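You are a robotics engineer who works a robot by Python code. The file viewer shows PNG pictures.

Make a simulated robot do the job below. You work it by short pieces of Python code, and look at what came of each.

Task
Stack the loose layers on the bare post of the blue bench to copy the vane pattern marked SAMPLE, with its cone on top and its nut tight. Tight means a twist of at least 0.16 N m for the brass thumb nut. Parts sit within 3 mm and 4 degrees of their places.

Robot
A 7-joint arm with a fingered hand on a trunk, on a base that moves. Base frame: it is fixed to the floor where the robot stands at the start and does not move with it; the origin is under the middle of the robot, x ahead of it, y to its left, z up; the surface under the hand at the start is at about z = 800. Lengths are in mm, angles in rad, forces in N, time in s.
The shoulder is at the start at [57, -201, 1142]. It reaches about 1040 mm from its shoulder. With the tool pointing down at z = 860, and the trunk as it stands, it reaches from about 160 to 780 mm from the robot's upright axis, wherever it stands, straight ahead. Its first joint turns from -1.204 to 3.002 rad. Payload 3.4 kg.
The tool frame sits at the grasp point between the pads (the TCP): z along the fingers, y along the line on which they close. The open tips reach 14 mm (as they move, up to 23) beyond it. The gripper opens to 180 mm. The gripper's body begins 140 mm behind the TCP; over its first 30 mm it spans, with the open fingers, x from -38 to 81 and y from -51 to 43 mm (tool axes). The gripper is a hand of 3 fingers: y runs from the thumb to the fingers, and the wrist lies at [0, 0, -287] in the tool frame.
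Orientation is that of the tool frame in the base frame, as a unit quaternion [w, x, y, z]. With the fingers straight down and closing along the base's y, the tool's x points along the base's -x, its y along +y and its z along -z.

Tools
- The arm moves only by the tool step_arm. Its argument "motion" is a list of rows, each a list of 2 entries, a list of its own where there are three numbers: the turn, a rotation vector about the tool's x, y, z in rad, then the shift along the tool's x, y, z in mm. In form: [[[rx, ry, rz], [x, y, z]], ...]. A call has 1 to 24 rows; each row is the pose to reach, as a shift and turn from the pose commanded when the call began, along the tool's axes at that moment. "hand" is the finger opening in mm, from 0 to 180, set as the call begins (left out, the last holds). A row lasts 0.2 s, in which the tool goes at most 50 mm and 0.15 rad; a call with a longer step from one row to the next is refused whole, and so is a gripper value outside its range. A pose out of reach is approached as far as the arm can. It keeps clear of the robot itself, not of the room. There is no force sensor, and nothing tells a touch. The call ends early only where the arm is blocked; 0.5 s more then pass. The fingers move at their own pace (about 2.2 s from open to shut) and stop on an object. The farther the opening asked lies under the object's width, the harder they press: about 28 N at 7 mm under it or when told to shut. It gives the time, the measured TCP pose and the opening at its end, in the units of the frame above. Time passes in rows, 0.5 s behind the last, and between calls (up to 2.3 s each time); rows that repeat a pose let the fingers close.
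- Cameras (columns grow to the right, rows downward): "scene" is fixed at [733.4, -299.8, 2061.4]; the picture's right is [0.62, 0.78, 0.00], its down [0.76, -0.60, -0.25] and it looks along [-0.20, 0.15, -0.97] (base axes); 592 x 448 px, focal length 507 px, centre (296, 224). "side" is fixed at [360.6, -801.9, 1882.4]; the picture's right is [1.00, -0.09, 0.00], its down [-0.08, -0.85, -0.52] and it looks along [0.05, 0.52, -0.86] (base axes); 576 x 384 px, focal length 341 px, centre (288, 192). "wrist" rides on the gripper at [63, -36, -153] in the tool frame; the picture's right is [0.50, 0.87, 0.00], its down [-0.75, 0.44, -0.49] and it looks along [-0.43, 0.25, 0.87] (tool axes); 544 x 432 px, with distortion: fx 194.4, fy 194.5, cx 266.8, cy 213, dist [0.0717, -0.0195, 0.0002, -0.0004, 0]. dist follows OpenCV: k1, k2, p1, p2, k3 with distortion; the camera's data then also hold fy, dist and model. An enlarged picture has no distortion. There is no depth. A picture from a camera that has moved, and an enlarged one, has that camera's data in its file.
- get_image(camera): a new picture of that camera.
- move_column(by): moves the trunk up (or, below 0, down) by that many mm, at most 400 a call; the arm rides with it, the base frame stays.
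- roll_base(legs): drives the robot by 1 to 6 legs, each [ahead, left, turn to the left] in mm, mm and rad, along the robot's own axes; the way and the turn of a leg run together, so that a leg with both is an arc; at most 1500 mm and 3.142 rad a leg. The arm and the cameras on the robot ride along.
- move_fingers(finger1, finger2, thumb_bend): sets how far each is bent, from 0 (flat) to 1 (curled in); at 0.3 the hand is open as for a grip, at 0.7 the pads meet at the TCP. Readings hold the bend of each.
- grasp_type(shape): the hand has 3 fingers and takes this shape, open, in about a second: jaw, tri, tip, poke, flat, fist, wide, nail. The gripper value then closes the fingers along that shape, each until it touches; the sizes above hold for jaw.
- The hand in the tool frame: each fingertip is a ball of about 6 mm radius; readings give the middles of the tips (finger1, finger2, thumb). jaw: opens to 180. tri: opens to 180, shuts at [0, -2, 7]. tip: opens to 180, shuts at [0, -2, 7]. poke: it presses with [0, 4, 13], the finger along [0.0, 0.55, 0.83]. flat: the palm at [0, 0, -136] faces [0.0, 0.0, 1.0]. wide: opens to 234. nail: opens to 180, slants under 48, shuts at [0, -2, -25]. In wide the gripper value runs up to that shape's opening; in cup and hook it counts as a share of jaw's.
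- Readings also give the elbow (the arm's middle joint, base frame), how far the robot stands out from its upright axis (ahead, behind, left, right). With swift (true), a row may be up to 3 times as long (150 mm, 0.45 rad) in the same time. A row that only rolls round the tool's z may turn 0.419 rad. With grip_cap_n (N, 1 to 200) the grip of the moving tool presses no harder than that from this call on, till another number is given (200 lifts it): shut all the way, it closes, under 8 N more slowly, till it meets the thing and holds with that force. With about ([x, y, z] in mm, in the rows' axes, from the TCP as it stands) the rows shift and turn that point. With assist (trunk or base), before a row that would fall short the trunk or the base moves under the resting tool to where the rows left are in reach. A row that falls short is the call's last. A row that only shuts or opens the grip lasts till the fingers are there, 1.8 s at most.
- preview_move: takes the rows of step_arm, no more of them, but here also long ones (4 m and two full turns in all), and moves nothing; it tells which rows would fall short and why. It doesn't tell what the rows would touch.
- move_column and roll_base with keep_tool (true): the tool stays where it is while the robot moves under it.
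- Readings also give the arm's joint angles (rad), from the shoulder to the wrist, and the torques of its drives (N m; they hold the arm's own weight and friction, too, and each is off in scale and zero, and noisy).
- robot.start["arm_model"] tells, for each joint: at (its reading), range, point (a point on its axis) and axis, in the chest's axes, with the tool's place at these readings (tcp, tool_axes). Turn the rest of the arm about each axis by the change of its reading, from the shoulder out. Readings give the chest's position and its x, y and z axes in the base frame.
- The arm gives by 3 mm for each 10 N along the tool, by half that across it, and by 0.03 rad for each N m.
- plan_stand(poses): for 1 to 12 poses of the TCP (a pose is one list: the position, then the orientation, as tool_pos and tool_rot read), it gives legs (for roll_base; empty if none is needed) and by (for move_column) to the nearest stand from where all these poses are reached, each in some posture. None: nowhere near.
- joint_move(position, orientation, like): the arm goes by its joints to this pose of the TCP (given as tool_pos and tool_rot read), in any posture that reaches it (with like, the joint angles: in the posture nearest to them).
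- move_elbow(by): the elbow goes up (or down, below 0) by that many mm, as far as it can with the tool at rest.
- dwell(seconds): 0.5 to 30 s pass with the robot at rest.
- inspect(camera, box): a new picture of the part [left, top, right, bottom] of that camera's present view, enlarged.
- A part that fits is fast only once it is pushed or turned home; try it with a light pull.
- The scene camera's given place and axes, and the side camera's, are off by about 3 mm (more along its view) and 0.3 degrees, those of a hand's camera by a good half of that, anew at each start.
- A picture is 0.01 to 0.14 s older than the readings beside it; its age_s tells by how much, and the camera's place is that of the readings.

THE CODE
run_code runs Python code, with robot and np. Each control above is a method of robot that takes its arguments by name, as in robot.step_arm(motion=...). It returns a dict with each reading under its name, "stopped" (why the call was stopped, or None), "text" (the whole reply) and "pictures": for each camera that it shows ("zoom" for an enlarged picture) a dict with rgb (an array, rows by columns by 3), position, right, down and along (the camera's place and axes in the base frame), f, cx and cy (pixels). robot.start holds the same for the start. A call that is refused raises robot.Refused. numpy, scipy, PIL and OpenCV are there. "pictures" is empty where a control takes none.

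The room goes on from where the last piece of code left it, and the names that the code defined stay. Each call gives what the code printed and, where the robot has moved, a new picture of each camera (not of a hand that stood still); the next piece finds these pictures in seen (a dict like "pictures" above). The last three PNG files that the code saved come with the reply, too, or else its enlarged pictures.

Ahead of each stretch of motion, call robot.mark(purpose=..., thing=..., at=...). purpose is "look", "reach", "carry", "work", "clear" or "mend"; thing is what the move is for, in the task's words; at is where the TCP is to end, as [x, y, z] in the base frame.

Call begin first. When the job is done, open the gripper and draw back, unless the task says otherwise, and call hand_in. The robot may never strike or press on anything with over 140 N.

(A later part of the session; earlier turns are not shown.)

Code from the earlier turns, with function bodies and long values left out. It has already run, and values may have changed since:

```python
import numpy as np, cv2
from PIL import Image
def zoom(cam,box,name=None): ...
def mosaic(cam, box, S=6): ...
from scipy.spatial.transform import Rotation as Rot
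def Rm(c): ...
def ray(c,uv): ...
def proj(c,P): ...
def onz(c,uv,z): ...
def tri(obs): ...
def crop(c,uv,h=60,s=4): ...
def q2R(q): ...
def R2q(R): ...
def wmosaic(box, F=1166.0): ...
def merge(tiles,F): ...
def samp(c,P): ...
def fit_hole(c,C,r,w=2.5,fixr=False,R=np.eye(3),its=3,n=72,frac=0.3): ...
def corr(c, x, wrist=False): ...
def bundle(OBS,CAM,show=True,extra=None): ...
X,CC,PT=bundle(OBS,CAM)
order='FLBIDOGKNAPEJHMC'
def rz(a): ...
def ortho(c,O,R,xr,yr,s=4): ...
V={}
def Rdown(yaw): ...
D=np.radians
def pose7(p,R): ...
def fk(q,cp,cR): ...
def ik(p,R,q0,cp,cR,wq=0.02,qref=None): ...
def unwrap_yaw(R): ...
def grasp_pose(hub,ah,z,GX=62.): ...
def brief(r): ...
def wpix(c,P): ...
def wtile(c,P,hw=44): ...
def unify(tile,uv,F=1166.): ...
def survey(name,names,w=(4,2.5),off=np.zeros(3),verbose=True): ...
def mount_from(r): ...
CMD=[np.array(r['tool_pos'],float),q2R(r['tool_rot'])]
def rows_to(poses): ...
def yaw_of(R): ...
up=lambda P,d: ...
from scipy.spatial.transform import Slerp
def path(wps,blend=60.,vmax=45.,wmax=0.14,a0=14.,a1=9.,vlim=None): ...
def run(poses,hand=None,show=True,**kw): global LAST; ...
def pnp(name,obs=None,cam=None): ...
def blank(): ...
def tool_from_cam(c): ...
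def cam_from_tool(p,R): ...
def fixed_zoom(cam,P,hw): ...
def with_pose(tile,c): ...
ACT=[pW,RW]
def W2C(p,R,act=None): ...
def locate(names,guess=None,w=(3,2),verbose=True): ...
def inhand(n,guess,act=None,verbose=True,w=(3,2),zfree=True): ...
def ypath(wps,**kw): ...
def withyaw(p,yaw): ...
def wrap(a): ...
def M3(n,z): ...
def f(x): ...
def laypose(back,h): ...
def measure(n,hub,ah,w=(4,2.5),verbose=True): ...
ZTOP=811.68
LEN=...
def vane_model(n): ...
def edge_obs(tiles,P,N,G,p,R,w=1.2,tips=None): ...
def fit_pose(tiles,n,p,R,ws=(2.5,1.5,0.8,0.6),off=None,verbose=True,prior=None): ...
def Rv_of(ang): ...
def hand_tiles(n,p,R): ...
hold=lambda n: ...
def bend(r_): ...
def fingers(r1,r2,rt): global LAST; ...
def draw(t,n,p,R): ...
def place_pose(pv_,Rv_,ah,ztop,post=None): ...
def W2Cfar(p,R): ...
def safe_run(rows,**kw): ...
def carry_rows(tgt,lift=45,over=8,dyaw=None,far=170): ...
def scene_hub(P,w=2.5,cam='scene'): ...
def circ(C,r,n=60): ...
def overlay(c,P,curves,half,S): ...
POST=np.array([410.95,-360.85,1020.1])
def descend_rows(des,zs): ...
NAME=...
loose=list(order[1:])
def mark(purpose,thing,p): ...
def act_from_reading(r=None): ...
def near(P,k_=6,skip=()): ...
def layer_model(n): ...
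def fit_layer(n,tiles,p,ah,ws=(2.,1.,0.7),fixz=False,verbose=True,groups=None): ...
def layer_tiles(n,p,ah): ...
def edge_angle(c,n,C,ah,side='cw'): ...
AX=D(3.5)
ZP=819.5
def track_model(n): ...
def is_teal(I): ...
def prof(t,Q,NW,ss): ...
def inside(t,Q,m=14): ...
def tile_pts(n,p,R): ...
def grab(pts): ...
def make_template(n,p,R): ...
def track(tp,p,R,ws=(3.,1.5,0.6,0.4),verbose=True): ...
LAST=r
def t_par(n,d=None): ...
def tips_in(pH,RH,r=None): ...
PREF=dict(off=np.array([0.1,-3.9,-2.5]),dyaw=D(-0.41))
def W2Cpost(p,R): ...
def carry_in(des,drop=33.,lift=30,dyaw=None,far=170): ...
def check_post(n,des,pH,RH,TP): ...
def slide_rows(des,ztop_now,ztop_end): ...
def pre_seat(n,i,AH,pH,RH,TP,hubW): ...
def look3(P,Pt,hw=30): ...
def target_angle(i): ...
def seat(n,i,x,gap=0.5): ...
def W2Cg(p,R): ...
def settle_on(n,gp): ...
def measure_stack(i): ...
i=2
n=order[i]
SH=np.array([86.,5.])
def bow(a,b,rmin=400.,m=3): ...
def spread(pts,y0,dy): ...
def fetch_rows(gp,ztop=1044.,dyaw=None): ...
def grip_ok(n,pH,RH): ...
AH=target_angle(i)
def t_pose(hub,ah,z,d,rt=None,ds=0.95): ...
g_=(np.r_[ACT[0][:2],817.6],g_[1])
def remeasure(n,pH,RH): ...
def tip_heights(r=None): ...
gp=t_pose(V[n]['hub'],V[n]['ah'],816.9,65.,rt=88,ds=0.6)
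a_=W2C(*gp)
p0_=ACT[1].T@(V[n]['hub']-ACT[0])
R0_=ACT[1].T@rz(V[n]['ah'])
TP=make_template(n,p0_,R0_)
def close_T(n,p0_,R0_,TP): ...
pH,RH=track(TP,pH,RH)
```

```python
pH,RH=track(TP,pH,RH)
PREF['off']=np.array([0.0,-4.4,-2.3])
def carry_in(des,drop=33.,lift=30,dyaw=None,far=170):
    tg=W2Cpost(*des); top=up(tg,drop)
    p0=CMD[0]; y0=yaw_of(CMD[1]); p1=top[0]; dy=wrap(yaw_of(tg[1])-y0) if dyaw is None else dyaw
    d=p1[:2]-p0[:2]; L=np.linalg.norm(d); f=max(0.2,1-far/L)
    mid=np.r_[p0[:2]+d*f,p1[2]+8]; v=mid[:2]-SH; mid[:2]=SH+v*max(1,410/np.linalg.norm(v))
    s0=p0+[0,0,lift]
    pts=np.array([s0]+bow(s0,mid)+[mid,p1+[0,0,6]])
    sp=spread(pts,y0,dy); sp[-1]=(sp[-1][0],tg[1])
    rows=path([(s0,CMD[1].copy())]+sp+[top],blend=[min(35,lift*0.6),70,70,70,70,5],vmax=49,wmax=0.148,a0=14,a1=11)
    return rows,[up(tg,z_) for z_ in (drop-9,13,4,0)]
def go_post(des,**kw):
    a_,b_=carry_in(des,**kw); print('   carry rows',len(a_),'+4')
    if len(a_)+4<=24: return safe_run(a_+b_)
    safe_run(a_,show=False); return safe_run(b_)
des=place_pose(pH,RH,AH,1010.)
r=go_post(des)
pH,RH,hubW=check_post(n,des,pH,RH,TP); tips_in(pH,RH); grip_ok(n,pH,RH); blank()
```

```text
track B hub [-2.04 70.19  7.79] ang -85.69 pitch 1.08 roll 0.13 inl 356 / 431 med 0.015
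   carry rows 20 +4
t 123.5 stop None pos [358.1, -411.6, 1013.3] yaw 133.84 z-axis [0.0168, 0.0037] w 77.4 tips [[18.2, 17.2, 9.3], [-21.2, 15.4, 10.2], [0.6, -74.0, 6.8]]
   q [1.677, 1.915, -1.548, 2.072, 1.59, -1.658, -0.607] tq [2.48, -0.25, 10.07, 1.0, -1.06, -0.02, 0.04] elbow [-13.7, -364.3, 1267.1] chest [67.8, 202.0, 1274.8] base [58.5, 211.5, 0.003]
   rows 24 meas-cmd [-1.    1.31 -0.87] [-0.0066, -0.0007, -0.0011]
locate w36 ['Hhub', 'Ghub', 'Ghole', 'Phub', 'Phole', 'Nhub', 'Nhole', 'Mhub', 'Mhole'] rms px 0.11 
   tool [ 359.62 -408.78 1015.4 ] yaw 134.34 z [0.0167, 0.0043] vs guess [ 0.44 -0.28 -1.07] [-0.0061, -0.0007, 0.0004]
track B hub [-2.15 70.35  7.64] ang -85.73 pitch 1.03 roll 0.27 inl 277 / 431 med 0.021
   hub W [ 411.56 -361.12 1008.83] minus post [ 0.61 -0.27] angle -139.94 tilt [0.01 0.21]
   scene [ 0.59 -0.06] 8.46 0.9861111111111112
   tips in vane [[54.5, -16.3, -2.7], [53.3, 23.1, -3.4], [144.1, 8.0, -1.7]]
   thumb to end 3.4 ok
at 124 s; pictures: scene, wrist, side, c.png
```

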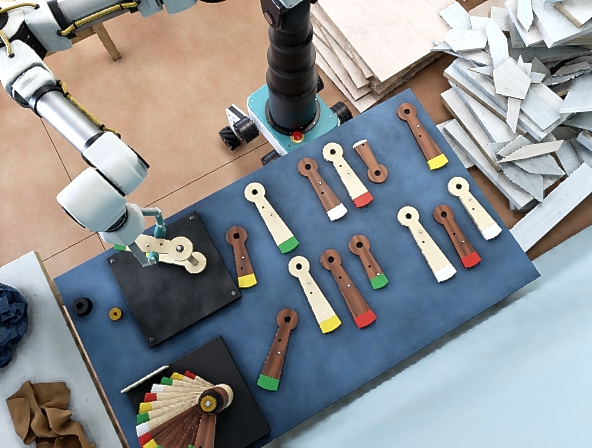

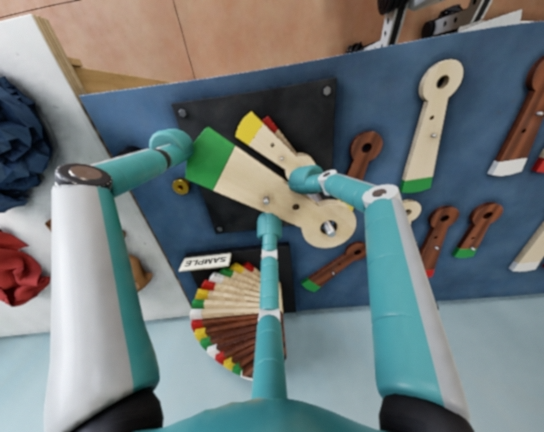

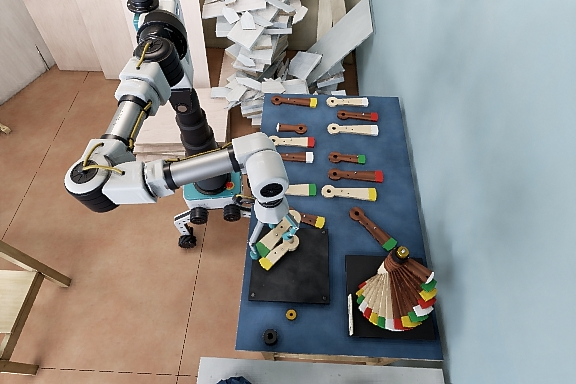

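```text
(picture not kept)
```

```python
def finish_layer(n,i,pH,RH,TP,hubW):
    AH=target_angle(i)
    pH,RH,x=pre_seat(n,i,AH,pH,RH,TP,hubW)
    assert abs(x[2]-(ZP+10*(i+1)+11))<3.5 and abs(wrap(x[3]-AH))<D(2.5) and np.linalg.norm(x[:2]-POST[:2])<2, 'pre-seat check'
    x=seat(n,i,x)
    track(TP,pH,RH,ws=(2.5,1.,0.5,0.4))
    assert abs(x[2]-(ZP+10*(i+1)))<2, 'seat check'
    return pH,RH,x
pH,RH,x=finish_layer(n,i,pH,RH,TP,hubW)
def t_par(n,d=None):
    L=LEN[n]; d=d or max(62.,L-77.)
    r_=25.
    for _ in range(5): r_=(12.05+(d-r_/2)*np.tan(D(4.25))+6.5)/0.866
    return d,r_,L-d+6.5
nn='I'; d_,rs,rt=t_par(nn); print(d_,rs,rt)
mark('clear',NAME[n],[CMD[0][0],CMD[0][1],1058])
r=fingers(rs+6,rs+6,rt+10.5)
look3(x[:3]+rz(x[3])@[50,0,0],pH+RH@[50,0,0])
```

```text
t 126.4 stop None pos [357.0, -411.8, 865.2] yaw 133.95 z-axis [0.0181, 0.0119] w 77.1 tips [[18.2, 17.2, 9.3], [-21.2, 15.4, 10.2], [0.0, -73.1, 7.2]]
   q [1.553, 1.873, -1.864, 2.018, 1.438, -1.246, -0.604] tq [2.9, 1.86, 9.79, 1.75, -1.02, -0.01, 0.02] elbow [3.6, -366.0, 1267.8] chest [68.8, 201.8, 1274.4] base [58.5, 211.5, 0.003]
   rows 12 meas-cmd [-1.43  0.8  -0.46] [-0.0021, -0.0019, 0.002]
track B hub [-2.36 70.73  7.66] ang -85.70 pitch 0.89 roll 0.19 inl 268 / 431 med 0.027
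   by readings: hub [ 409.7  -360.61  860.56] angle -140.01
layer B hub [ 411.19 -361.04  860.92] angle -140.04 inl 365 / 403 bias -0.06
   seat: turn 0.04 dz -10.9
t 127.8 stop None pos [358.2, -412.5, 854.9] yaw 133.95 z-axis [0.0181, 0.0119] w 77.0 tips [[18.2, 17.2, 9.3], [-20.8, 13.4, 9.9], [0.6, -74.0, 6.9]]
   q [1.539, 1.862, -1.885, 2.007, 1.428, -1.215, -0.597] tq [3.43, 0.99, 9.97, 1.84, -0.74, 0.43, -0.01] elbow [10.6, -368.2, 1269.1] chest [68.6, 201.7, 1274.4] base [58.5, 211.5, 0.003]
   rows 5 meas-cmd [-0.08 -0.01  0.16] [-0.0021, -0.0019, 0.0012]
layer B hub [ 411.31 -360.91  850.42] angle -140.03 inl 349 / 401 bias -0.06
track B hub [-2.29 70.57  7.36] ang -85.73 pitch 0.77 roll 0.18 inl 275 / 431 med 0.029
78.0 26.957015448927052 83.5
t 129.1 stop None pos [358.7, -412.0, 854.7] yaw 133.95 z-axis [0.0181, 0.0119] w 99.7 tips [[28.6, 16.6, 8.6], [-29.0, 16.4, 7.6], [0.1, -94.0, 6.9]]
   q [1.539, 1.861, -1.885, 2.007, 1.428, -1.215, -0.597] tq [3.41, 2.54, 9.86, 1.42, -0.93, -0.09, -0.03] elbow [10.6, -368.2, 1269.1] chest [68.8, 201.9, 1274.4] base [58.5, 211.5, 0.003]
at 129 s; pictures: scene, wrist, side, c.png
```

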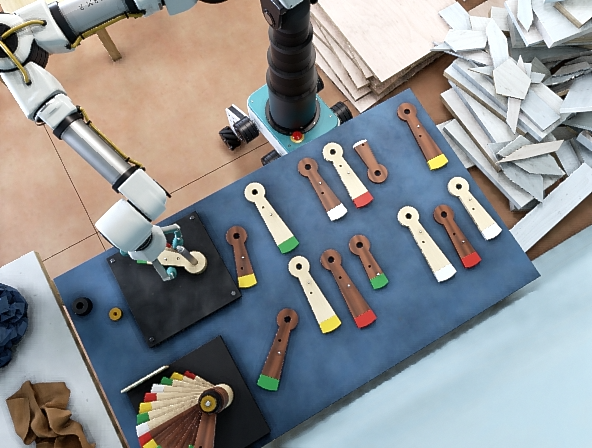

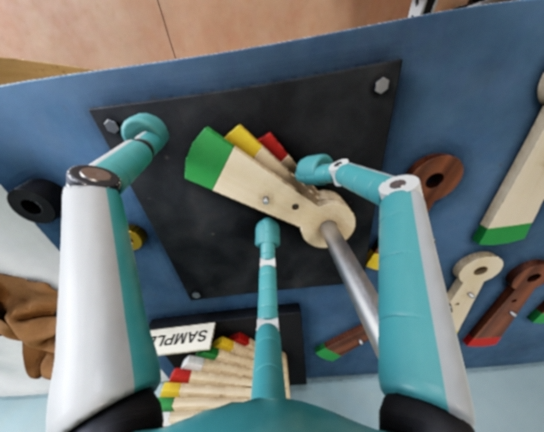

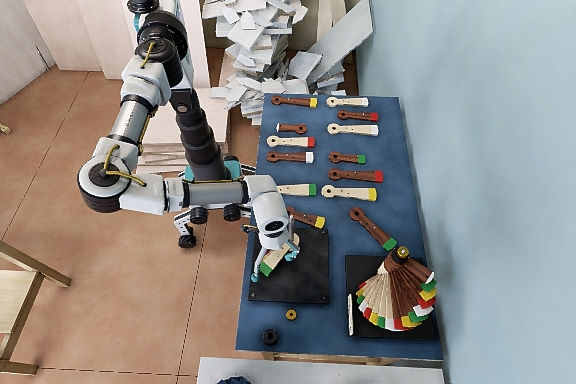

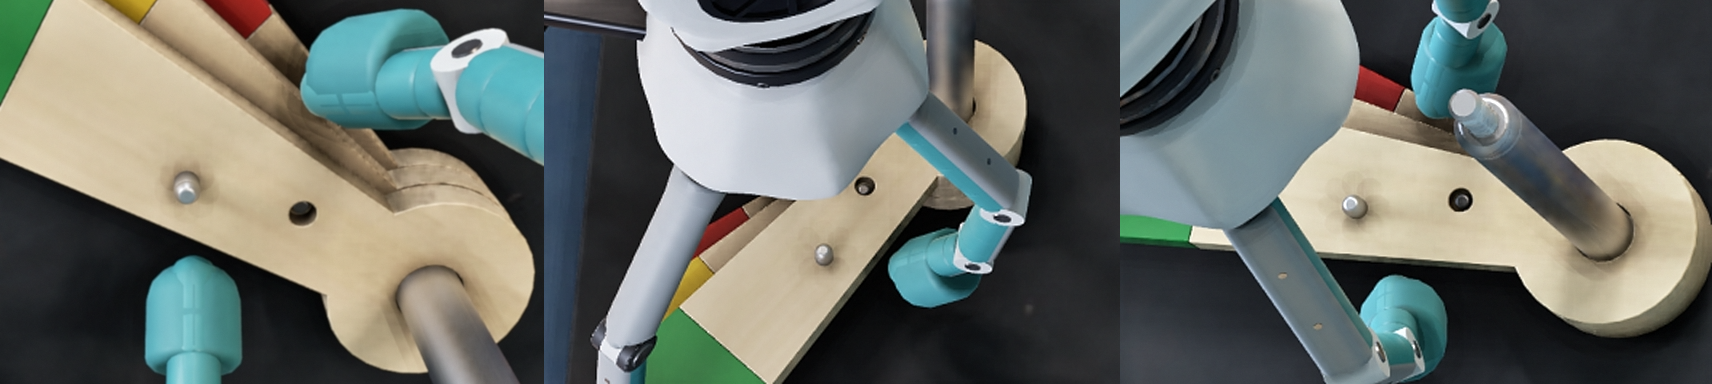

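```python
def gaps():
    return np.array([float((ACT[0]+ACT[1]@np.array([t[0],t[1],7.2]))[2]-808.95) for t in LAST['fingertips']])
def settle_on(n,gp,lo=-0.5,hi=1.35):
    tg=W2C(*up(gp,-0.3)); H=CMD[0][2]-tg[0][2]
    r=safe_run(path([up(tg,H*0.55),tg],blend=H*0.3,vmax=30 if H>45 else 14,a1=3.5))
    locate(near(gp[0],7),gp); print('   gaps',gaps())
    for _ in range(2):
        e=ACT[0]-gp[0]; g=gaps()
        if g.max()>hi or g.min()<lo or g[:2].mean()<0.15 or np.linalg.norm(e[:2])>2.2:
            print('   adjust',e); a_=W2C(*up(gp,0.3 if e[2]<0 else 0)); a_=(a_[0],Slerp([0,1],Rot.from_matrix([CMD[1],a_[1]]))(0.5).as_matrix())
            r=run([a_]); locate(near(gp[0],7),gp); print('   gaps',gaps())
        else: break
    p0_,R0_=ACT[1].T@(V[n]['hub']-ACT[0]),ACT[1].T@rz(V[n]['ah']); print('   flat',p0_,np.degrees(yaw_of(R0_)))
    return p0_,R0_
def close_T(n,p0_,R0_,TP):
    d_,rs,rt=t_par(n,p0_[1])
    r=fingers(rs-9,rs-9,rt-9.5)
    pH,RH=track(TP,p0_,R0_); tips_in(pH,RH)
    return pH,RH
def fetch_T(i):
    n=order[i]; loose.remove(order[i-1]) if order[i-1] in loose else None
    d_,rs,rt=t_par(n)
    gp=t_pose(V[n]['hub'],V[n]['ah'],816.85,d_,rt=88,ds=0.4)
    rows,h=fetch_rows(gp); print(len(rows),h)
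    mark('reach',NAME[n],W2Cg(*gp)[0])
    r=safe_run(rows)
    locate(near(gp[0],7),up(gp,h),w=(5,2.5))
    measure_stack(i-1)
    p0_,R0_=settle_on(n,gp)
    TP=make_template(n,p0_,R0_)
    pH,RH=close_T(n,p0_,R0_,TP); grip_ok(n,pH,RH)
    return TP,pH,RH
i=3; n=order[i]
TP,pH,RH=fetch_T(i); blank()
```

```text
24 26
t 134.4 stop None pos [741.0, 276.6, 839.0] yaw -96.32 z-axis [-0.0068, 0.0046] w 99.8 tips [[28.6, 16.6, 8.6], [-29.0, 16.4, 7.6], [0.1, -94.2, 7.2]]
   q [1.408, 0.0, -1.682, 0.967, 1.484, -1.375, -2.047] tq [27.12, 0.14, 7.6, 1.58, -1.06, 0.0, 0.02] elbow [463.0, 40.7, 1200.8] chest [72.7, 209.2, 1275.0] base [58.5, 211.5, 0.003]
   rows 24 meas-cmd [ 1.53  0.13 -1.65] [0.0041, 0.0023, 0.0003]
locate w37 ['Ihub', 'Ihole', 'Jhub', 'Jhole', 'Khub', 'Ahub'] rms px 0.19 
   tool [738.55 281.91 841.67] yaw -95.91 z [-0.006, 0.0033] vs guess [ 1.38  0.04 -1.18] [0.0028, 0.0014, 0.0022]
layer B hub [ 411.39 -361.06  849.6 ] angle -140.21 inl 543 / 555 bias -0.05
   off sample: -0.21 deg, z +0.10
t 136.1 stop None pos [741.5, 276.4, 813.2] yaw -96.49 z-axis [-0.0015, -0.0013] w 99.7 tips [[28.6, 16.6, 8.6], [-29.0, 16.4, 7.6], [0.1, -94.2, 7.2]]
   q [1.372, -0.012, -1.695, 0.939, 1.456, -1.344, -2.051] tq [27.09, 0.05, 7.39, 1.48, -1.01, -0.08, 0.03] elbow [461.4, 43.8, 1188.5] chest [72.6, 209.0, 1275.1] base [58.5, 211.6, 0.003]
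   rows 5 meas-cmd [ 3.41 -0.04 -2.33] [0.001, -0.0016, -0.0003]
locate w38 ['Ihub', 'Ihole', 'Jhub', 'Jhole', 'Khub', 'Ahub', 'Ahole'] rms px 0.16 
   tool [737.1  281.33 816.69] yaw -95.95 z [0.0007, -0.0011] vs guess [-0.07 -0.54 -0.16] [-0.0015, -0.0053, 0.0016]
   gaps [0.55 0.49 0.62]
   flat [-0.67 77.99  4.94] -86.40796030506858
t 137.4 stop None pos [739.9, 276.8, 815.9] yaw -96.49 z-axis [-0.003, -0.0027] w 68.6 tips [[25.8, 11.7, 9.9], [-17.7, 11.6, 8.4], [0.1, -67.2, 8.3]]
   q [1.374, -0.014, -1.693, 0.935, 1.459, -1.349, -2.054] tq [25.08, 0.67, 6.0, 1.15, -0.82, -0.38, 0.0] elbow [460.9, 46.8, 1189.1] chest [71.4, 209.3, 1275.8] base [58.5, 211.6, 0.003]
track I hub [ 8.27 90.85  6.31] ang -89.29 pitch -0.04 roll -1.63 inl 313 / 420 med 0.014
   tips in vane [[79.4, -16.6, -3.1], [78.9, 26.9, -2.8], [157.9, 10.1, -2.2]]
   thumb to end 3.3 ok
at 137 s; pictures: scene, wrist, side, c.png
```

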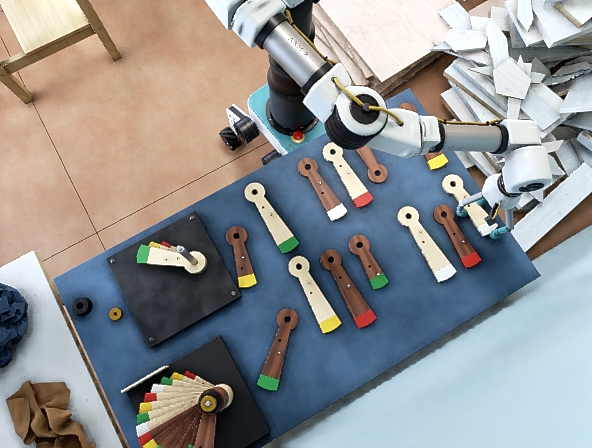

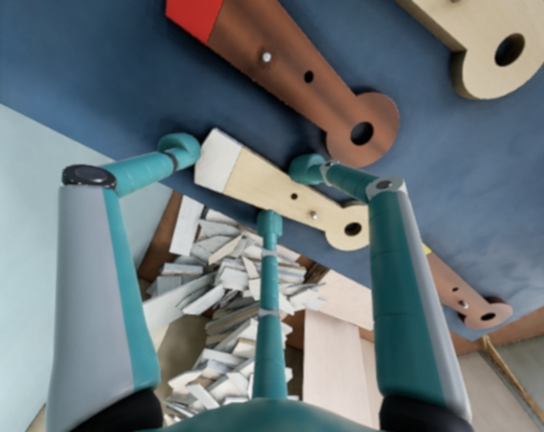

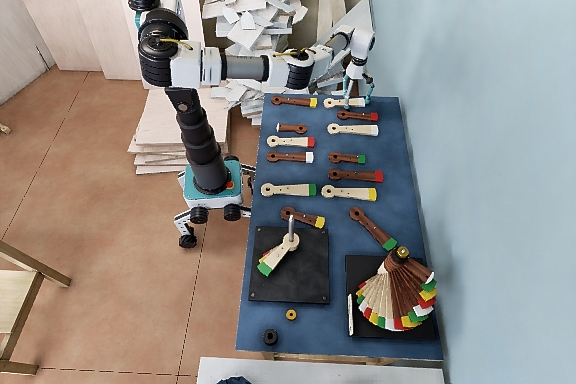

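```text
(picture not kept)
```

```python
pH,RH=track(TP,pH,RH)
AH=target_angle(i)
mark('carry',NAME[n],W2Cpost(*place_pose(pH,RH,AH,ZP+10*(i+1)))[0])
r=safe_run([(CMD[0]+[0,0,z_],CMD[1].copy()) for z_ in (4,13,21,25)])
pH,RH=track(TP,pH,RH); tips_in(pH,RH); grip_ok(n,pH,RH); blank()
```

```text
track I hub [ 8.28 90.85  6.31] ang -89.29 pitch -0.04 roll -1.63 inl 313 / 420 med 0.015
t 138.7 stop None pos [739.2, 275.1, 840.0] yaw -96.49 z-axis [-0.0015, -0.0013] w 73.1 tips [[26.6, 8.7, 10.4], [-17.8, 12.9, 8.6], [-0.4, -74.9, 7.1]]
   q [1.403, 0.016, -1.672, 1.0, 1.461, -1.382, -2.025] tq [28.1, -0.75, 8.2, 1.07, -0.91, -0.18, -0.05] elbow [468.4, 34.8, 1200.5] chest [71.1, 209.3, 1275.8] base [58.5, 211.5, 0.003]
   rows 4 meas-cmd [ 1.11 -1.34 -0.53] [0.001, -0.0016, -0.0003]
track I hub [14.91 89.77 14.62] ang -94.18 pitch 4.28 roll -43.33 inl 58 / 420 med 0.052
   tips in vane [[80.1, -14.0, 10.8], [79.3, 19.7, -18.5], [165.4, -1.0, -5.8]]
   thumb to end 10.4 NOT OK
at 139 s; pictures: scene, wrist, side, c.png
```

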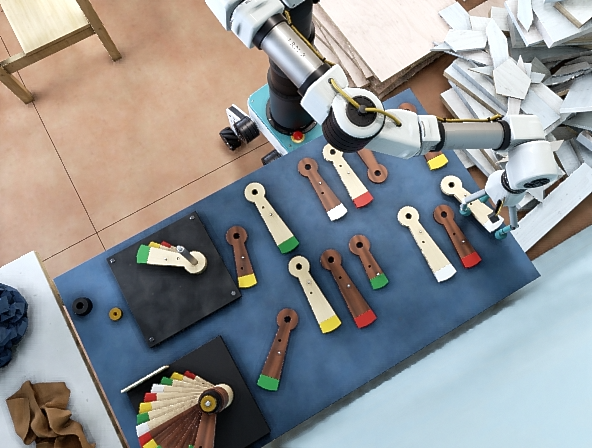

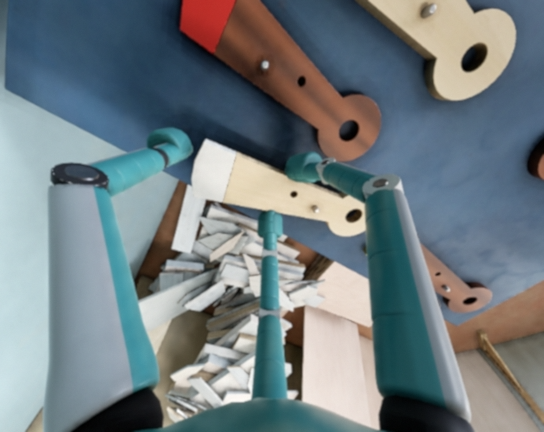

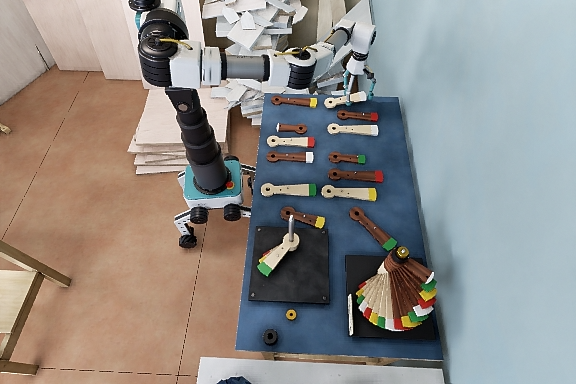

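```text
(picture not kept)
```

```python
locate(near(V[n]['hub'],7,skip=(n,)),up(tuple(ACT),24))
pg=np.array([9.,89,22]); Rg=Rot.from_rotvec([D(10),0,0]).as_matrix()@Rv_of(D(-90))
o=track(TP,pg,Rg,ws=(5.,4.,3.,2.,1.,0.5))
if o: tips_in(*o); print('hub W',ACT[0]+ACT[1]@o[0],'tail W',ACT[0]+ACT[1]@(o[0]+o[1]@[155,9,0]))
look3(ACT[0]+[0,0,-10],np.array([0,10.,10]),hw=36)
```

```text
locate w39 ['Jhub', 'Jhole', 'Khub', 'Ahub', 'Ahole'] rms px 0.24 
   tool [736.15 280.58 842.12] yaw -95.96 z [0.001, -0.0009] vs guess [-0.95 -0.75  1.43] [0.0002, -0.0003, -0.0002]
track I hub [17.47 89.27 17.17] ang -96.17 pitch 7.30 roll -0.57 inl 279 / 420 med 0.019
   tips in vane [[79.3, -17.8, -3.2], [80.2, 26.8, -1.9], [165.1, 0.0, -11.0]]
hub W [645.57 272.45 824.86] tail W [799.25 282.04 844.79]
at 139 s; pictures: c.png
```

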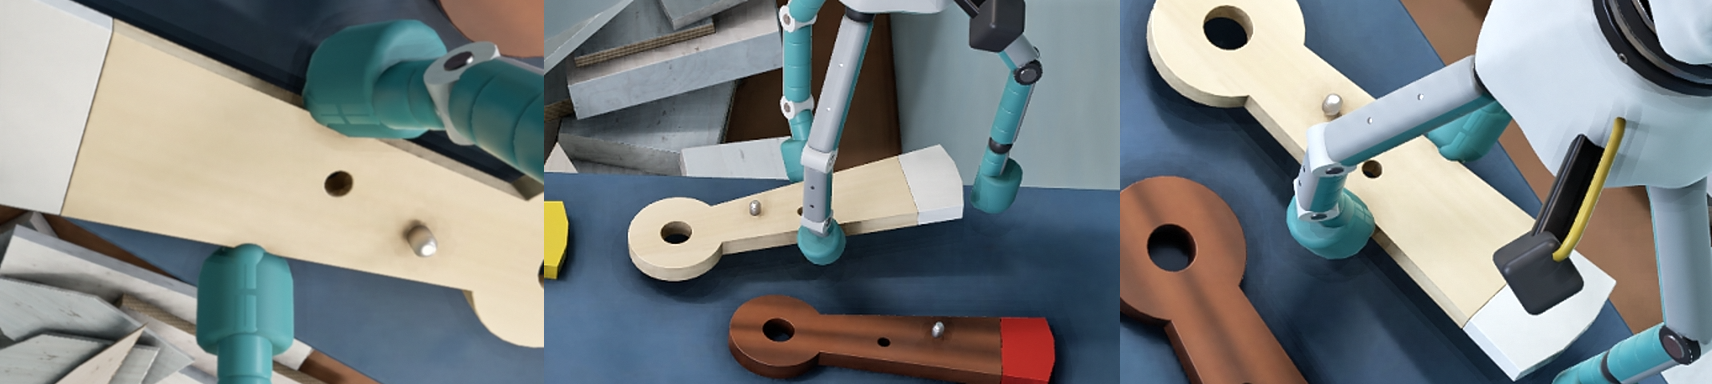

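```python
pH,RH=o
mark('mend',NAME[n]+': thumb lost its touch, set down and grip anew',CMD[0]-[0,0,23])
g_=(np.r_[ACT[0][:2],818.4],ACT[1])
r=safe_run(path([W2C(*up(g_,-0.3))],vmax=9,a1=3))
RT=86.
r=fingers(34,34,RT)
locate(near(V[n]['hub'],7,skip=(n,)),g_)
p0_,R0_=remeasure(n,np.array([17.5,89.5,6.5]),Rv_of(D(-96.2)))
print(gaps()); look3(ACT[0]+[0,0,-10],np.array([0,10.,10]),hw=36)
```

```text
t 140.4 stop None pos [740.1, 276.3, 817.1] yaw -96.49 z-axis [-0.0002, -0.0028] w 72.2 tips [[24.2, 9.5, 8.4], [-22.1, 11.0, 8.9], [0.5, -74.3, 7.3]]
   q [1.375, -0.012, -1.702, 0.941, 1.464, -1.342, -2.049] tq [26.5, -0.54, 7.67, 1.68, -0.95, 0.02, 0.02] elbow [463.0, 47.1, 1189.2] chest [71.3, 208.1, 1276.7] base [58.5, 211.5, 0.003]
   rows 5 meas-cmd [ 2.01 -0.14  0.59] [-0.0005, -0.0029, -0.0003]
t 141.8 stop None pos [738.8, 275.3, 816.0] yaw -96.49 z-axis [-0.0002, -0.0028] w 85.9 tips [[24.3, 11.0, 9.0], [-29.9, 14.3, 9.1], [-0.1, -86.8, 8.0]]
   q [1.375, -0.009, -1.702, 0.946, 1.463, -1.34, -2.047] tq [26.99, -0.81, 7.52, 1.34, -0.97, -0.07, 0.01] elbow [461.5, 44.5, 1191.5] chest [71.3, 208.2, 1276.7] base [58.5, 211.5, 0.003]
locate w40 ['Jhub', 'Jhole', 'Khub', 'Ahub', 'Ahole'] rms px 0.18 
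   tool [736.46 280.79 818.29] yaw -95.96 z [0.0008, -0.0013] vs guess [ 0.31  0.21 -0.11] [-0.0005, 0.0002, 0.0]
measure I [644.51 274.73 811.68] ah -3.28 rh 70.54 8.396389578370222 0.75 9.783349962181207 0.1527777777777778
flat [15.56 90.83  6.54] -92.67207324494274
[2.16 2.09 2.22]
at 142 s; pictures: scene, wrist, side, c.png
```

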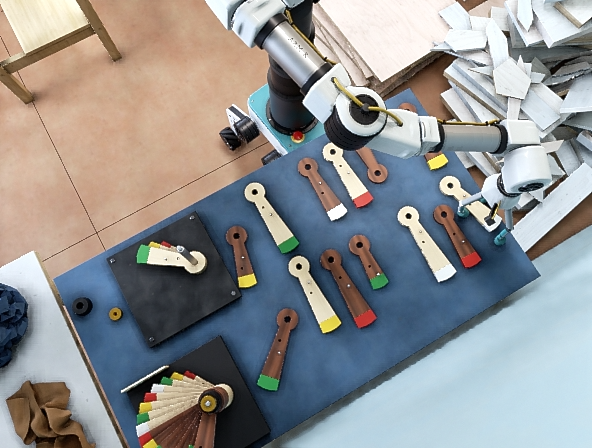

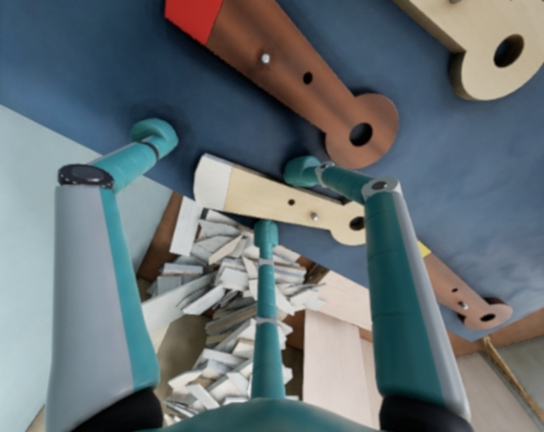

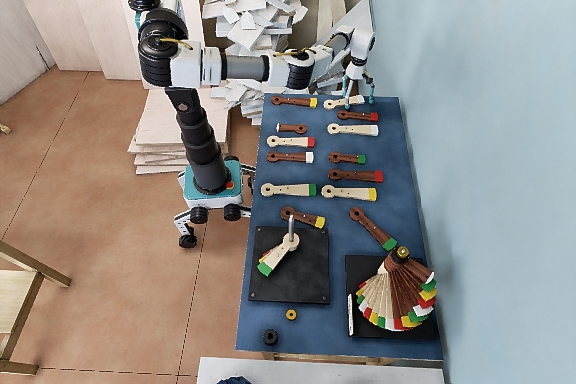

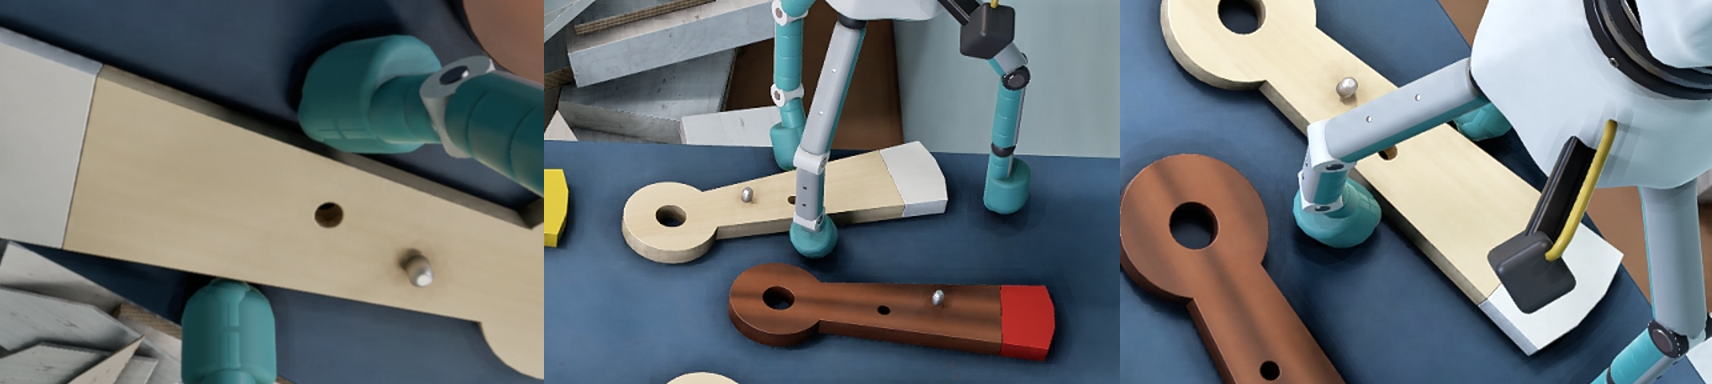

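```python
pz=np.array([644.5,274.7,ZTOP])
best=None
for a_ in (2,4,6,8):
    xx=fit_layer(n,layer_tiles(n,pz,D(a_)),pz,D(a_),ws=(5.,3.,1.5,0.7),fixz=True)
def set_loose(n,hub_,ah_):
    hub_=np.r_[hub_[:2],ZTOP]; V[n]['hub']=hub_;V[n]['ah']=ah_;PT[n+'hub']=hub_;PT[n+'hole']=hub_+rz(ah_)@[V[n]['rh'],0,0]
Pq=np.array([720,285,ZTOP]); tC=fixed_zoom('scene',Pq,50)
P_,N_,G_=layer_model(n); im=cv2.resize(tC['rgb'],None,fx=2,fy=2)
for u in proj(tC,xx[:3]+P_@rz(xx[3]).T)*2: cv2.circle(im,(int(u[0]),int(u[1])),1,(255,0,255),-1)
Image.fromarray(im).save('c.png')
```

```text
layer I hub [644.47 274.57 811.57] angle 4.65 inl 468 / 515 bias 0.07
layer I hub [644.46 274.52 811.68] angle 4.74 inl 448 / 529 bias 0.07
layer I hub [644.48 274.5  811.68] angle 4.76 inl 444 / 524 bias 0.07
layer I hub [644.47 274.52 811.68] angle 4.75 inl 454 / 535 bias 0.07
at 142 s; pictures: c.png
```

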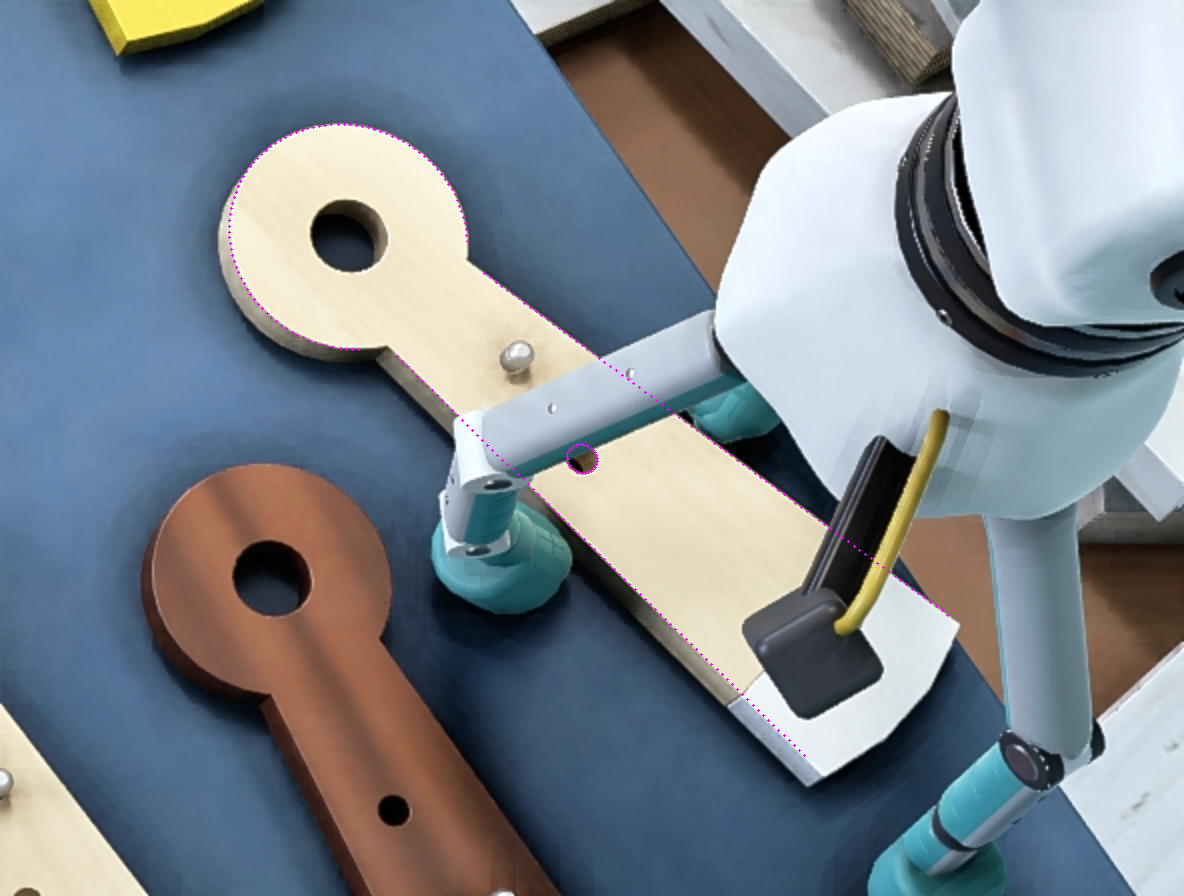

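```python
set_loose(n,xx[:3],xx[3])
def tp_pose(n,extra=0.,z=816.9):
    d=LEN[n]+4.5-(RT+1.3)-1.8+extra
    return t_pose(V[n]['hub'],V[n]['ah'],z,d,rt=88,ds=0.4)
def settle_T(n,first=None):
    gp=tp_pose(n); gb=tp_pose(n,8.)
    a_=W2C(*up(gb,1.5)); b_=W2C(*up(gp,-0.3)); H=CMD[0][2]-a_[0][2]
    rows=path([up(a_,H*0.55),a_,b_],blend=[H*0.3,3.5],vmax=30 if H>45 else 14,a1=2.5)
    r=safe_run(rows)
    lm=near(gp[0],7,skip=(n,))
    locate(lm,gp); print('   gaps',gaps())
    g=gaps()
    if g.max()>1.45 or g.min()<-0.4 or g[:2].mean()<0.2:
        print('   adjust'); a_=W2C(*up(gp,0.3 if g.mean()<0.6 else 0)); a_=(np.r_[CMD[0][:2],a_[0][2]],Slerp([0,1],Rot.from_matrix([CMD[1],a_[1]]))(0.5).as_matrix())
        r=run([a_]); locate(lm,gp); print('   gaps',gaps())
    pg=ACT[1].T@(V[n]['hub']-ACT[0]); Rg=ACT[1].T@rz(V[n]['ah'])
    p0_,R0_=remeasure(n,pg+[0,1.5,0],Rg); tips_in(p0_,R0_)
    return p0_,R0_
def close_T(n,p0_,R0_,TP):
    global LAST
    d_,rs,rt=t_par(n,p0_[1])
    r=robot.move_fingers(finger1=bend(rs-9),finger2=bend(rs-9)); LAST=r; brief(r)
    pH,RH=track(TP,p0_,R0_); tips_in(pH,RH)
    return pH,RH
hv=up(tp_pose(n,8.),16)
mark('reach',NAME[n],W2C(*tp_pose(n))[0])
r=safe_run(path([(CMD[0]+[0,0,15],CMD[1].copy()),W2C(*hv)],blend=6,vmax=14,wmax=0.1))
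locate(near(hv[0],7),hv)
p0_,R0_=settle_T(n)
TP=make_template(n,p0_,R0_)
pH,RH=close_T(n,p0_,R0_,TP); grip_ok(n,pH,RH); blank()
```

```text
t 143.3 stop None pos [724.2, 280.7, 830.7] yaw -82.62 z-axis [-0.0025, -0.0058] w 94.8 tips [[30.0, 17.9, 6.7], [-30.7, 17.9, 7.9], [-0.1, -86.8, 8.0]]
   q [1.395, 0.028, -1.693, 1.058, 1.456, -1.368, -2.215] tq [27.03, -0.03, 8.48, 1.64, -0.99, -0.07, -0.02] elbow [460.8, 29.4, 1195.9] chest [71.3, 208.1, 1276.7] base [58.5, 211.5, 0.003]
   rows 5 meas-cmd [ 0.51 -0.72 -0.43] [-0.0033, -0.0056, -0.0063]
locate w41 ['Ihub', 'Ihole', 'Jhub', 'Jhole', 'Khub', 'Chub'] rms px 0.31 
   tool [721.88 286.23 832.98] yaw -82.27 z [-0.0016, -0.0042] vs guess [-0.18  0.46  0.08] [-0.0036, -0.003, -0.0091]
t 144.8 stop None pos [715.5, 279.3, 815.2] yaw -81.97 z-axis [-0.01, 0.0007] w 94.6 tips [[30.0, 17.9, 6.7], [-30.7, 17.9, 7.9], [-0.1, -86.8, 8.0]]
   q [1.37, 0.044, -1.698, 1.084, 1.44, -1.349, -2.211] tq [26.27, -1.07, 8.54, 1.41, -0.86, -0.18, -0.04] elbow [462.9, 24.8, 1191.1] chest [71.3, 208.1, 1276.7] base [58.5, 211.5, 0.003]
   rows 5 meas-cmd [-0.45 -0.51  0.45] [-0.0003, -0.001, -0.0041]
locate w42 ['Jhub', 'Jhole', 'Khub'] rms px 0.15 
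   tool [712.84 284.45 816.54] yaw -81.67 z [-0.0139, 0.0055] vs guess [-1.3  -0.17 -0.36] [0.0062, 0.0094, 0.0014]
   gaps [ 0.4   0.86 -0.73]
   adjust
t 145.6 stop None pos [716.0, 279.4, 815.9] yaw -82.13 z-axis [-0.0056, -0.0004] w 94.5 tips [[30.0, 17.9, 6.7], [-30.7, 17.9, 7.9], [-0.1, -86.8, 8.0]]
   q [1.37, 0.044, -1.7, 1.087, 1.436, -1.351, -2.206] tq [27.34, -1.02, 8.38, 1.39, -0.97, -0.12, -0.05] elbow [462.9, 24.8, 1191.1] chest [71.3, 208.0, 1276.7] base [58.5, 211.5, 0.003]
   rows 1 meas-cmd [ 0.05 -0.41  0.49] [0.0017, -0.0006, -0.0062]
locate w43 ['Jhub', 'Jhole', 'Khub'] rms px 0.11 
   tool [713.35 284.48 817.33] yaw -81.73 z [-0.0105, 0.003] vs guess [-0.79 -0.14  0.43] [0.0036, 0.006, 0.0004]
   gaps [1.22 1.49 0.32]
measure I [639.33 274.02 811.68] ah 4.69 rh 69.31 8.463009890820254 1.0 3.335310844134586 1.0
flat [-0.28 74.7   6.39] -86.41820081101626
   tips in vane [[58.6, -26.7, -1.0], [54.8, 33.9, -1.9], [161.2, 9.9, -3.2]]
t 146.7 stop None pos [716.3, 279.1, 816.3] yaw -82.05 z-axis [-0.0055, -0.0032] w 84.4 tips [[20.3, 9.1, 8.7], [-19.8, 9.0, 9.4], [-0.1, -88.0, 6.0]]
   q [1.372, 0.04, -1.698, 1.08, 1.438, -1.354, -2.21] tq [25.61, -1.04, 7.95, 1.63, -0.63, -0.21, -0.04] elbow [463.1, 25.9, 1189.8] chest [71.0, 208.0, 1276.7] base [58.5, 211.5, 0.003]
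track I hub [-0.45 71.5   7.5 ] ang -86.45 pitch 0.72 roll 0.10 inl 370 / 406 med 0.012
   tips in vane [[63.5, -16.8, -2.0], [61.2, 23.2, -2.6], [159.2, 9.5, -0.5]]
   thumb to end 4.5 NOT OK
at 147 s; pictures: scene, wrist, side, c.png
```

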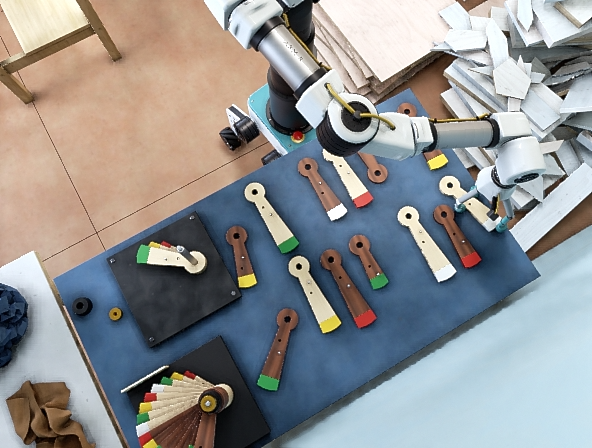

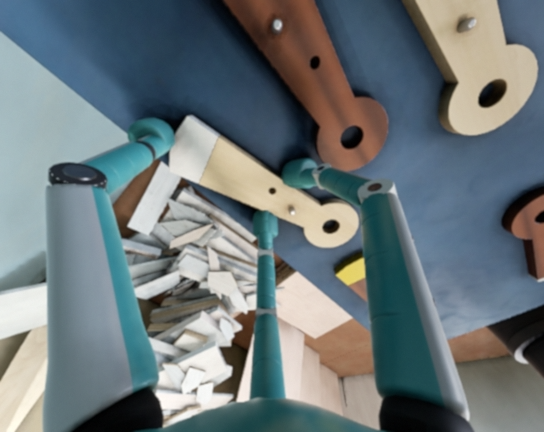

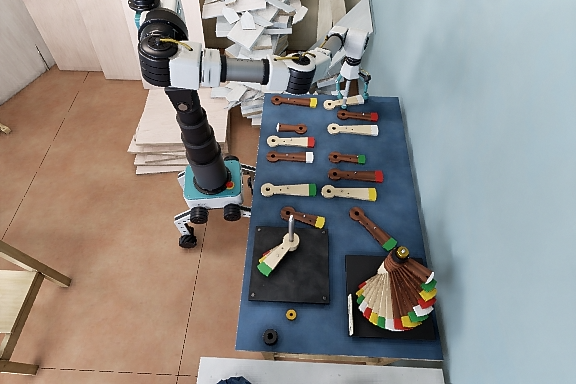

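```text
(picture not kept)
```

```python
pf,Rf,_=fit_pose(grab(tile_pts(n,pH,RH)),n,pH,RH,ws=(1.5,0.8,0.6,0.6)); tips_in(pf,Rf)
AH=target_angle(i)
mark('carry',NAME[n],W2Cpost(*place_pose(pH,RH,AH,ZP+10*(i+1)))[0])
r=safe_run([(CMD[0]+[0,0,z_],CMD[1].copy()) for z_ in (4,13,21,25)])
pH,RH=track(TP,pH,RH); tips_in(pH,RH); grip_ok(n,pH,RH)
pf,Rf,_=fit_pose(grab(tile_pts(n,pH,RH)),n,pH,RH,ws=(1.5,0.8,0.6,0.6)); tips_in(pf,Rf)
look3(ACT[0]+[60,10,15],np.array([0,-70.,7]),hw=26)
```

```text
pose I hub [-0.26 71.09  6.97] ang -86.54 pitch(hub low +) 0.55 roll -0.08 {np.str_('ccw'): (-0.0, 61), np.str_('cw'): (0.03, 56), np.str_('hole'): (0.09, 30), np.str_('hub'): (0.08, 50), np.str_('rim'): (0.01, 63)}
   tips in vane [[63.1, -16.8, -2.3], [60.8, 23.2, -3.0], [158.8, 9.4, -0.6]]
t 148.1 stop None pos [716.2, 280.2, 840.9] yaw -82.13 z-axis [-0.0028, -0.0002] w 84.5 tips [[19.3, 10.5, 9.3], [-20.7, 11.3, 8.8], [-0.5, -86.8, 6.4]]
   q [1.421, 0.059, -1.707, 1.129, 1.475, -1.37, -2.187] tq [27.67, -0.48, 9.08, 1.22, -0.92, -0.17, 0.0] elbow [467.1, 18.0, 1206.7] chest [72.4, 209.3, 1275.0] base [58.5, 211.5, 0.003]
   rows 4 meas-cmd [0.25 0.39 0.49] [0.0019, -0.0034, -0.0062]
track I hub [-0.46 73.35  8.85] ang -86.46 pitch 1.25 roll 0.11 inl 362 / 406 med 0.017
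   tips in vane [[63.9, -15.8, -1.9], [60.7, 24.0, -1.2], [159.9, 9.9, -1.0]]
   thumb to end 5.2 ok
pose I hub [-0.3  73.03  8.46] ang -86.58 pitch(hub low +) 0.98 roll -0.26 {np.str_('ccw'): (-0.0, 64), np.str_('cw'): (0.04, 58), np.str_('hole'): (0.12, 30), np.str_('hub'): (0.08, 51), np.str_('rim'): (0.0, 62)}
   tips in vane [[63.6, -15.8, -1.9], [60.4, 24.0, -1.5], [159.5, 9.7, -0.7]]
at 148 s; pictures: scene, wrist, side, c.png
```

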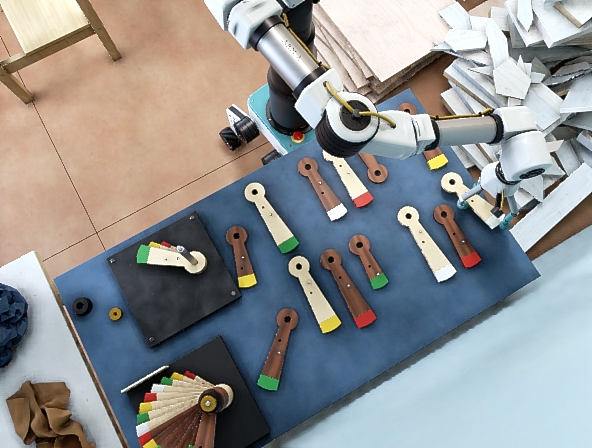

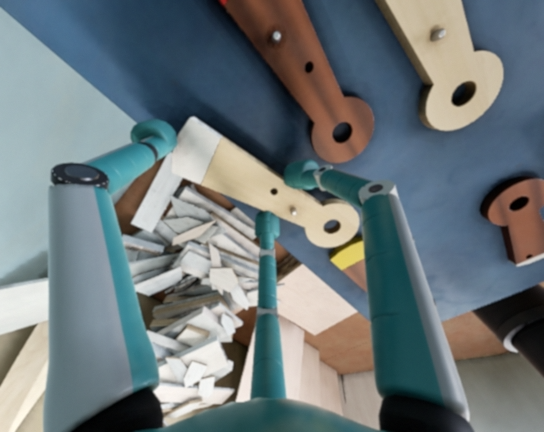

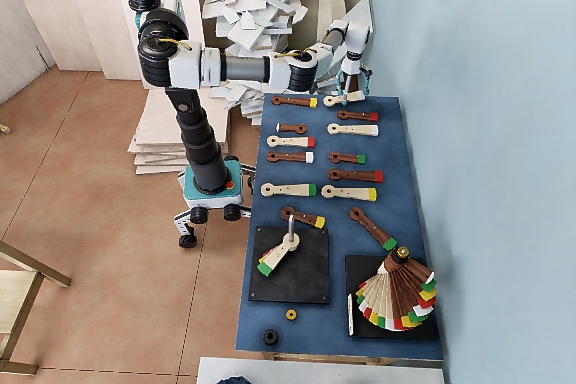

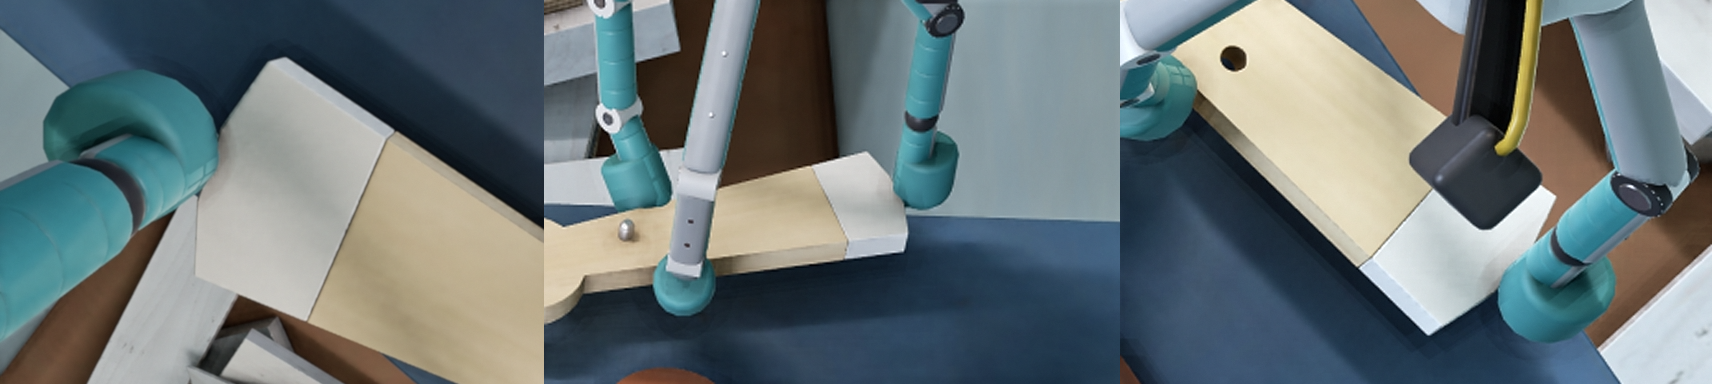

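```python
pH=(pH+pf)/2; RH=Slerp([0,1],Rot.from_matrix([RH,Rf]))(0.5).as_matrix()
des=place_pose(pH,RH,AH,1010.)
a_,b_=carry_in(des); print(len(a_))
r=safe_run(a_)
pq,Rq=track(TP,pH,RH); tips_in(pq,Rq)
assert np.linalg.norm(pq-pH)<2.0
r=safe_run(b_)
pH,RH,hubW=check_post(n,des,pH,RH,TP); tips_in(pH,RH); grip_ok(n,pH,RH); blank()
```

```text
21
t 153.5 stop None pos [362.8, -420.6, 1047.4] yaw 140.12 z-axis [0.0149, 0.0116] w 84.5 tips [[19.3, 10.5, 9.3], [-20.7, 11.3, 8.8], [-0.5, -86.8, 6.4]]
   q [1.717, 1.885, -1.482, 2.019, 1.63, -1.759, -0.733] tq [2.94, -1.98, 10.54, 0.96, -0.93, -0.06, 0.03] elbow [-0.6, -366.5, 1264.1] chest [68.4, 201.6, 1273.4] base [58.4, 211.5, 0.003]
   rows 21 meas-cmd [-1.06  1.02 -0.52] [-0.0035, -0.0025, 0.0009]
track I hub [-0.42 73.08  8.71] ang -86.54 pitch 1.18 roll 0.07 inl 271 / 406 med 0.024
   tips in vane [[63.6, -15.9, -1.9], [60.4, 24.0, -1.3], [159.6, 9.7, -1.0]]
t 154.7 stop None pos [362.2, -420.2, 1014.4] yaw 140.12 z-axis [0.0149, 0.0116] w 84.5 tips [[19.3, 10.5, 9.3], [-20.7, 11.3, 8.8], [-0.2, -85.2, 6.9]]
   q [1.677, 1.899, -1.538, 2.032, 1.599, -1.669, -0.738] tq [2.77, -0.25, 10.17, 1.23, -1.06, -0.01, -0.02] elbow [-6.3, -366.3, 1266.9] chest [68.3, 201.6, 1273.4] base [58.5, 211.5, 0.003]
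   rows 4 meas-cmd [-1.66  1.42 -0.52] [-0.0035, -0.0025, 0.0009]
locate w44 ['Hhub', 'Ghub', 'Ghole', 'Phub', 'Phole', 'Nhub', 'Nhole', 'Ehole', 'Mhub', 'Mhole'] rms px 0.14 
   tool [ 363.36 -416.74 1017.09] yaw 140.47 z [0.0131, 0.0109] vs guess [-0.62  0.45 -0.13] [-0.0042, -0.0008, -0.0002]
track I hub [-0.44 73.09  8.71] ang -86.53 pitch 1.20 roll 0.11 inl 265 / 406 med 0.025
   hub W [ 410.33 -360.56 1009.61] minus post [-0.62  0.29] angle -133.00 tilt [0.15 0.18]
   scene [-1.13  0.03] 8.44 0.9722222222222222
   tips in vane [[63.6, -15.9, -2.0], [60.4, 24.0, -1.3], [158.0, 9.3, -1.5]]
   thumb to end 3.3 ok
at 155 s; pictures: scene, wrist, side, c.png
```

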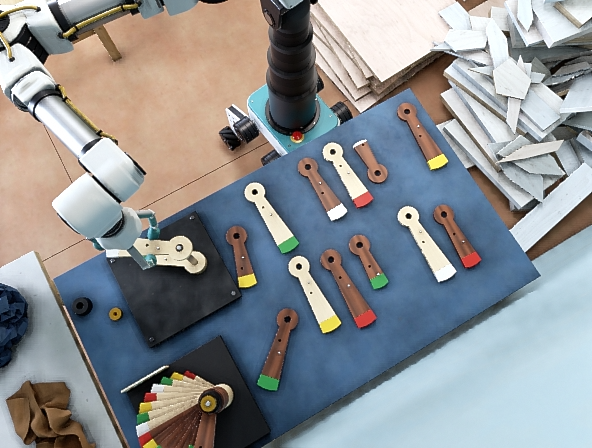

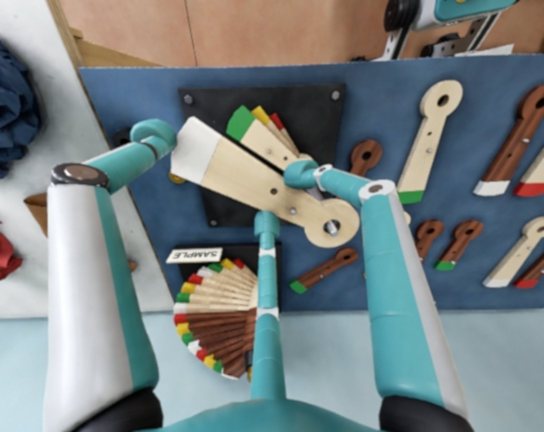

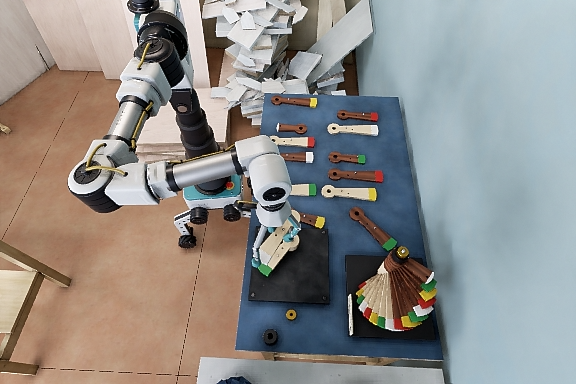

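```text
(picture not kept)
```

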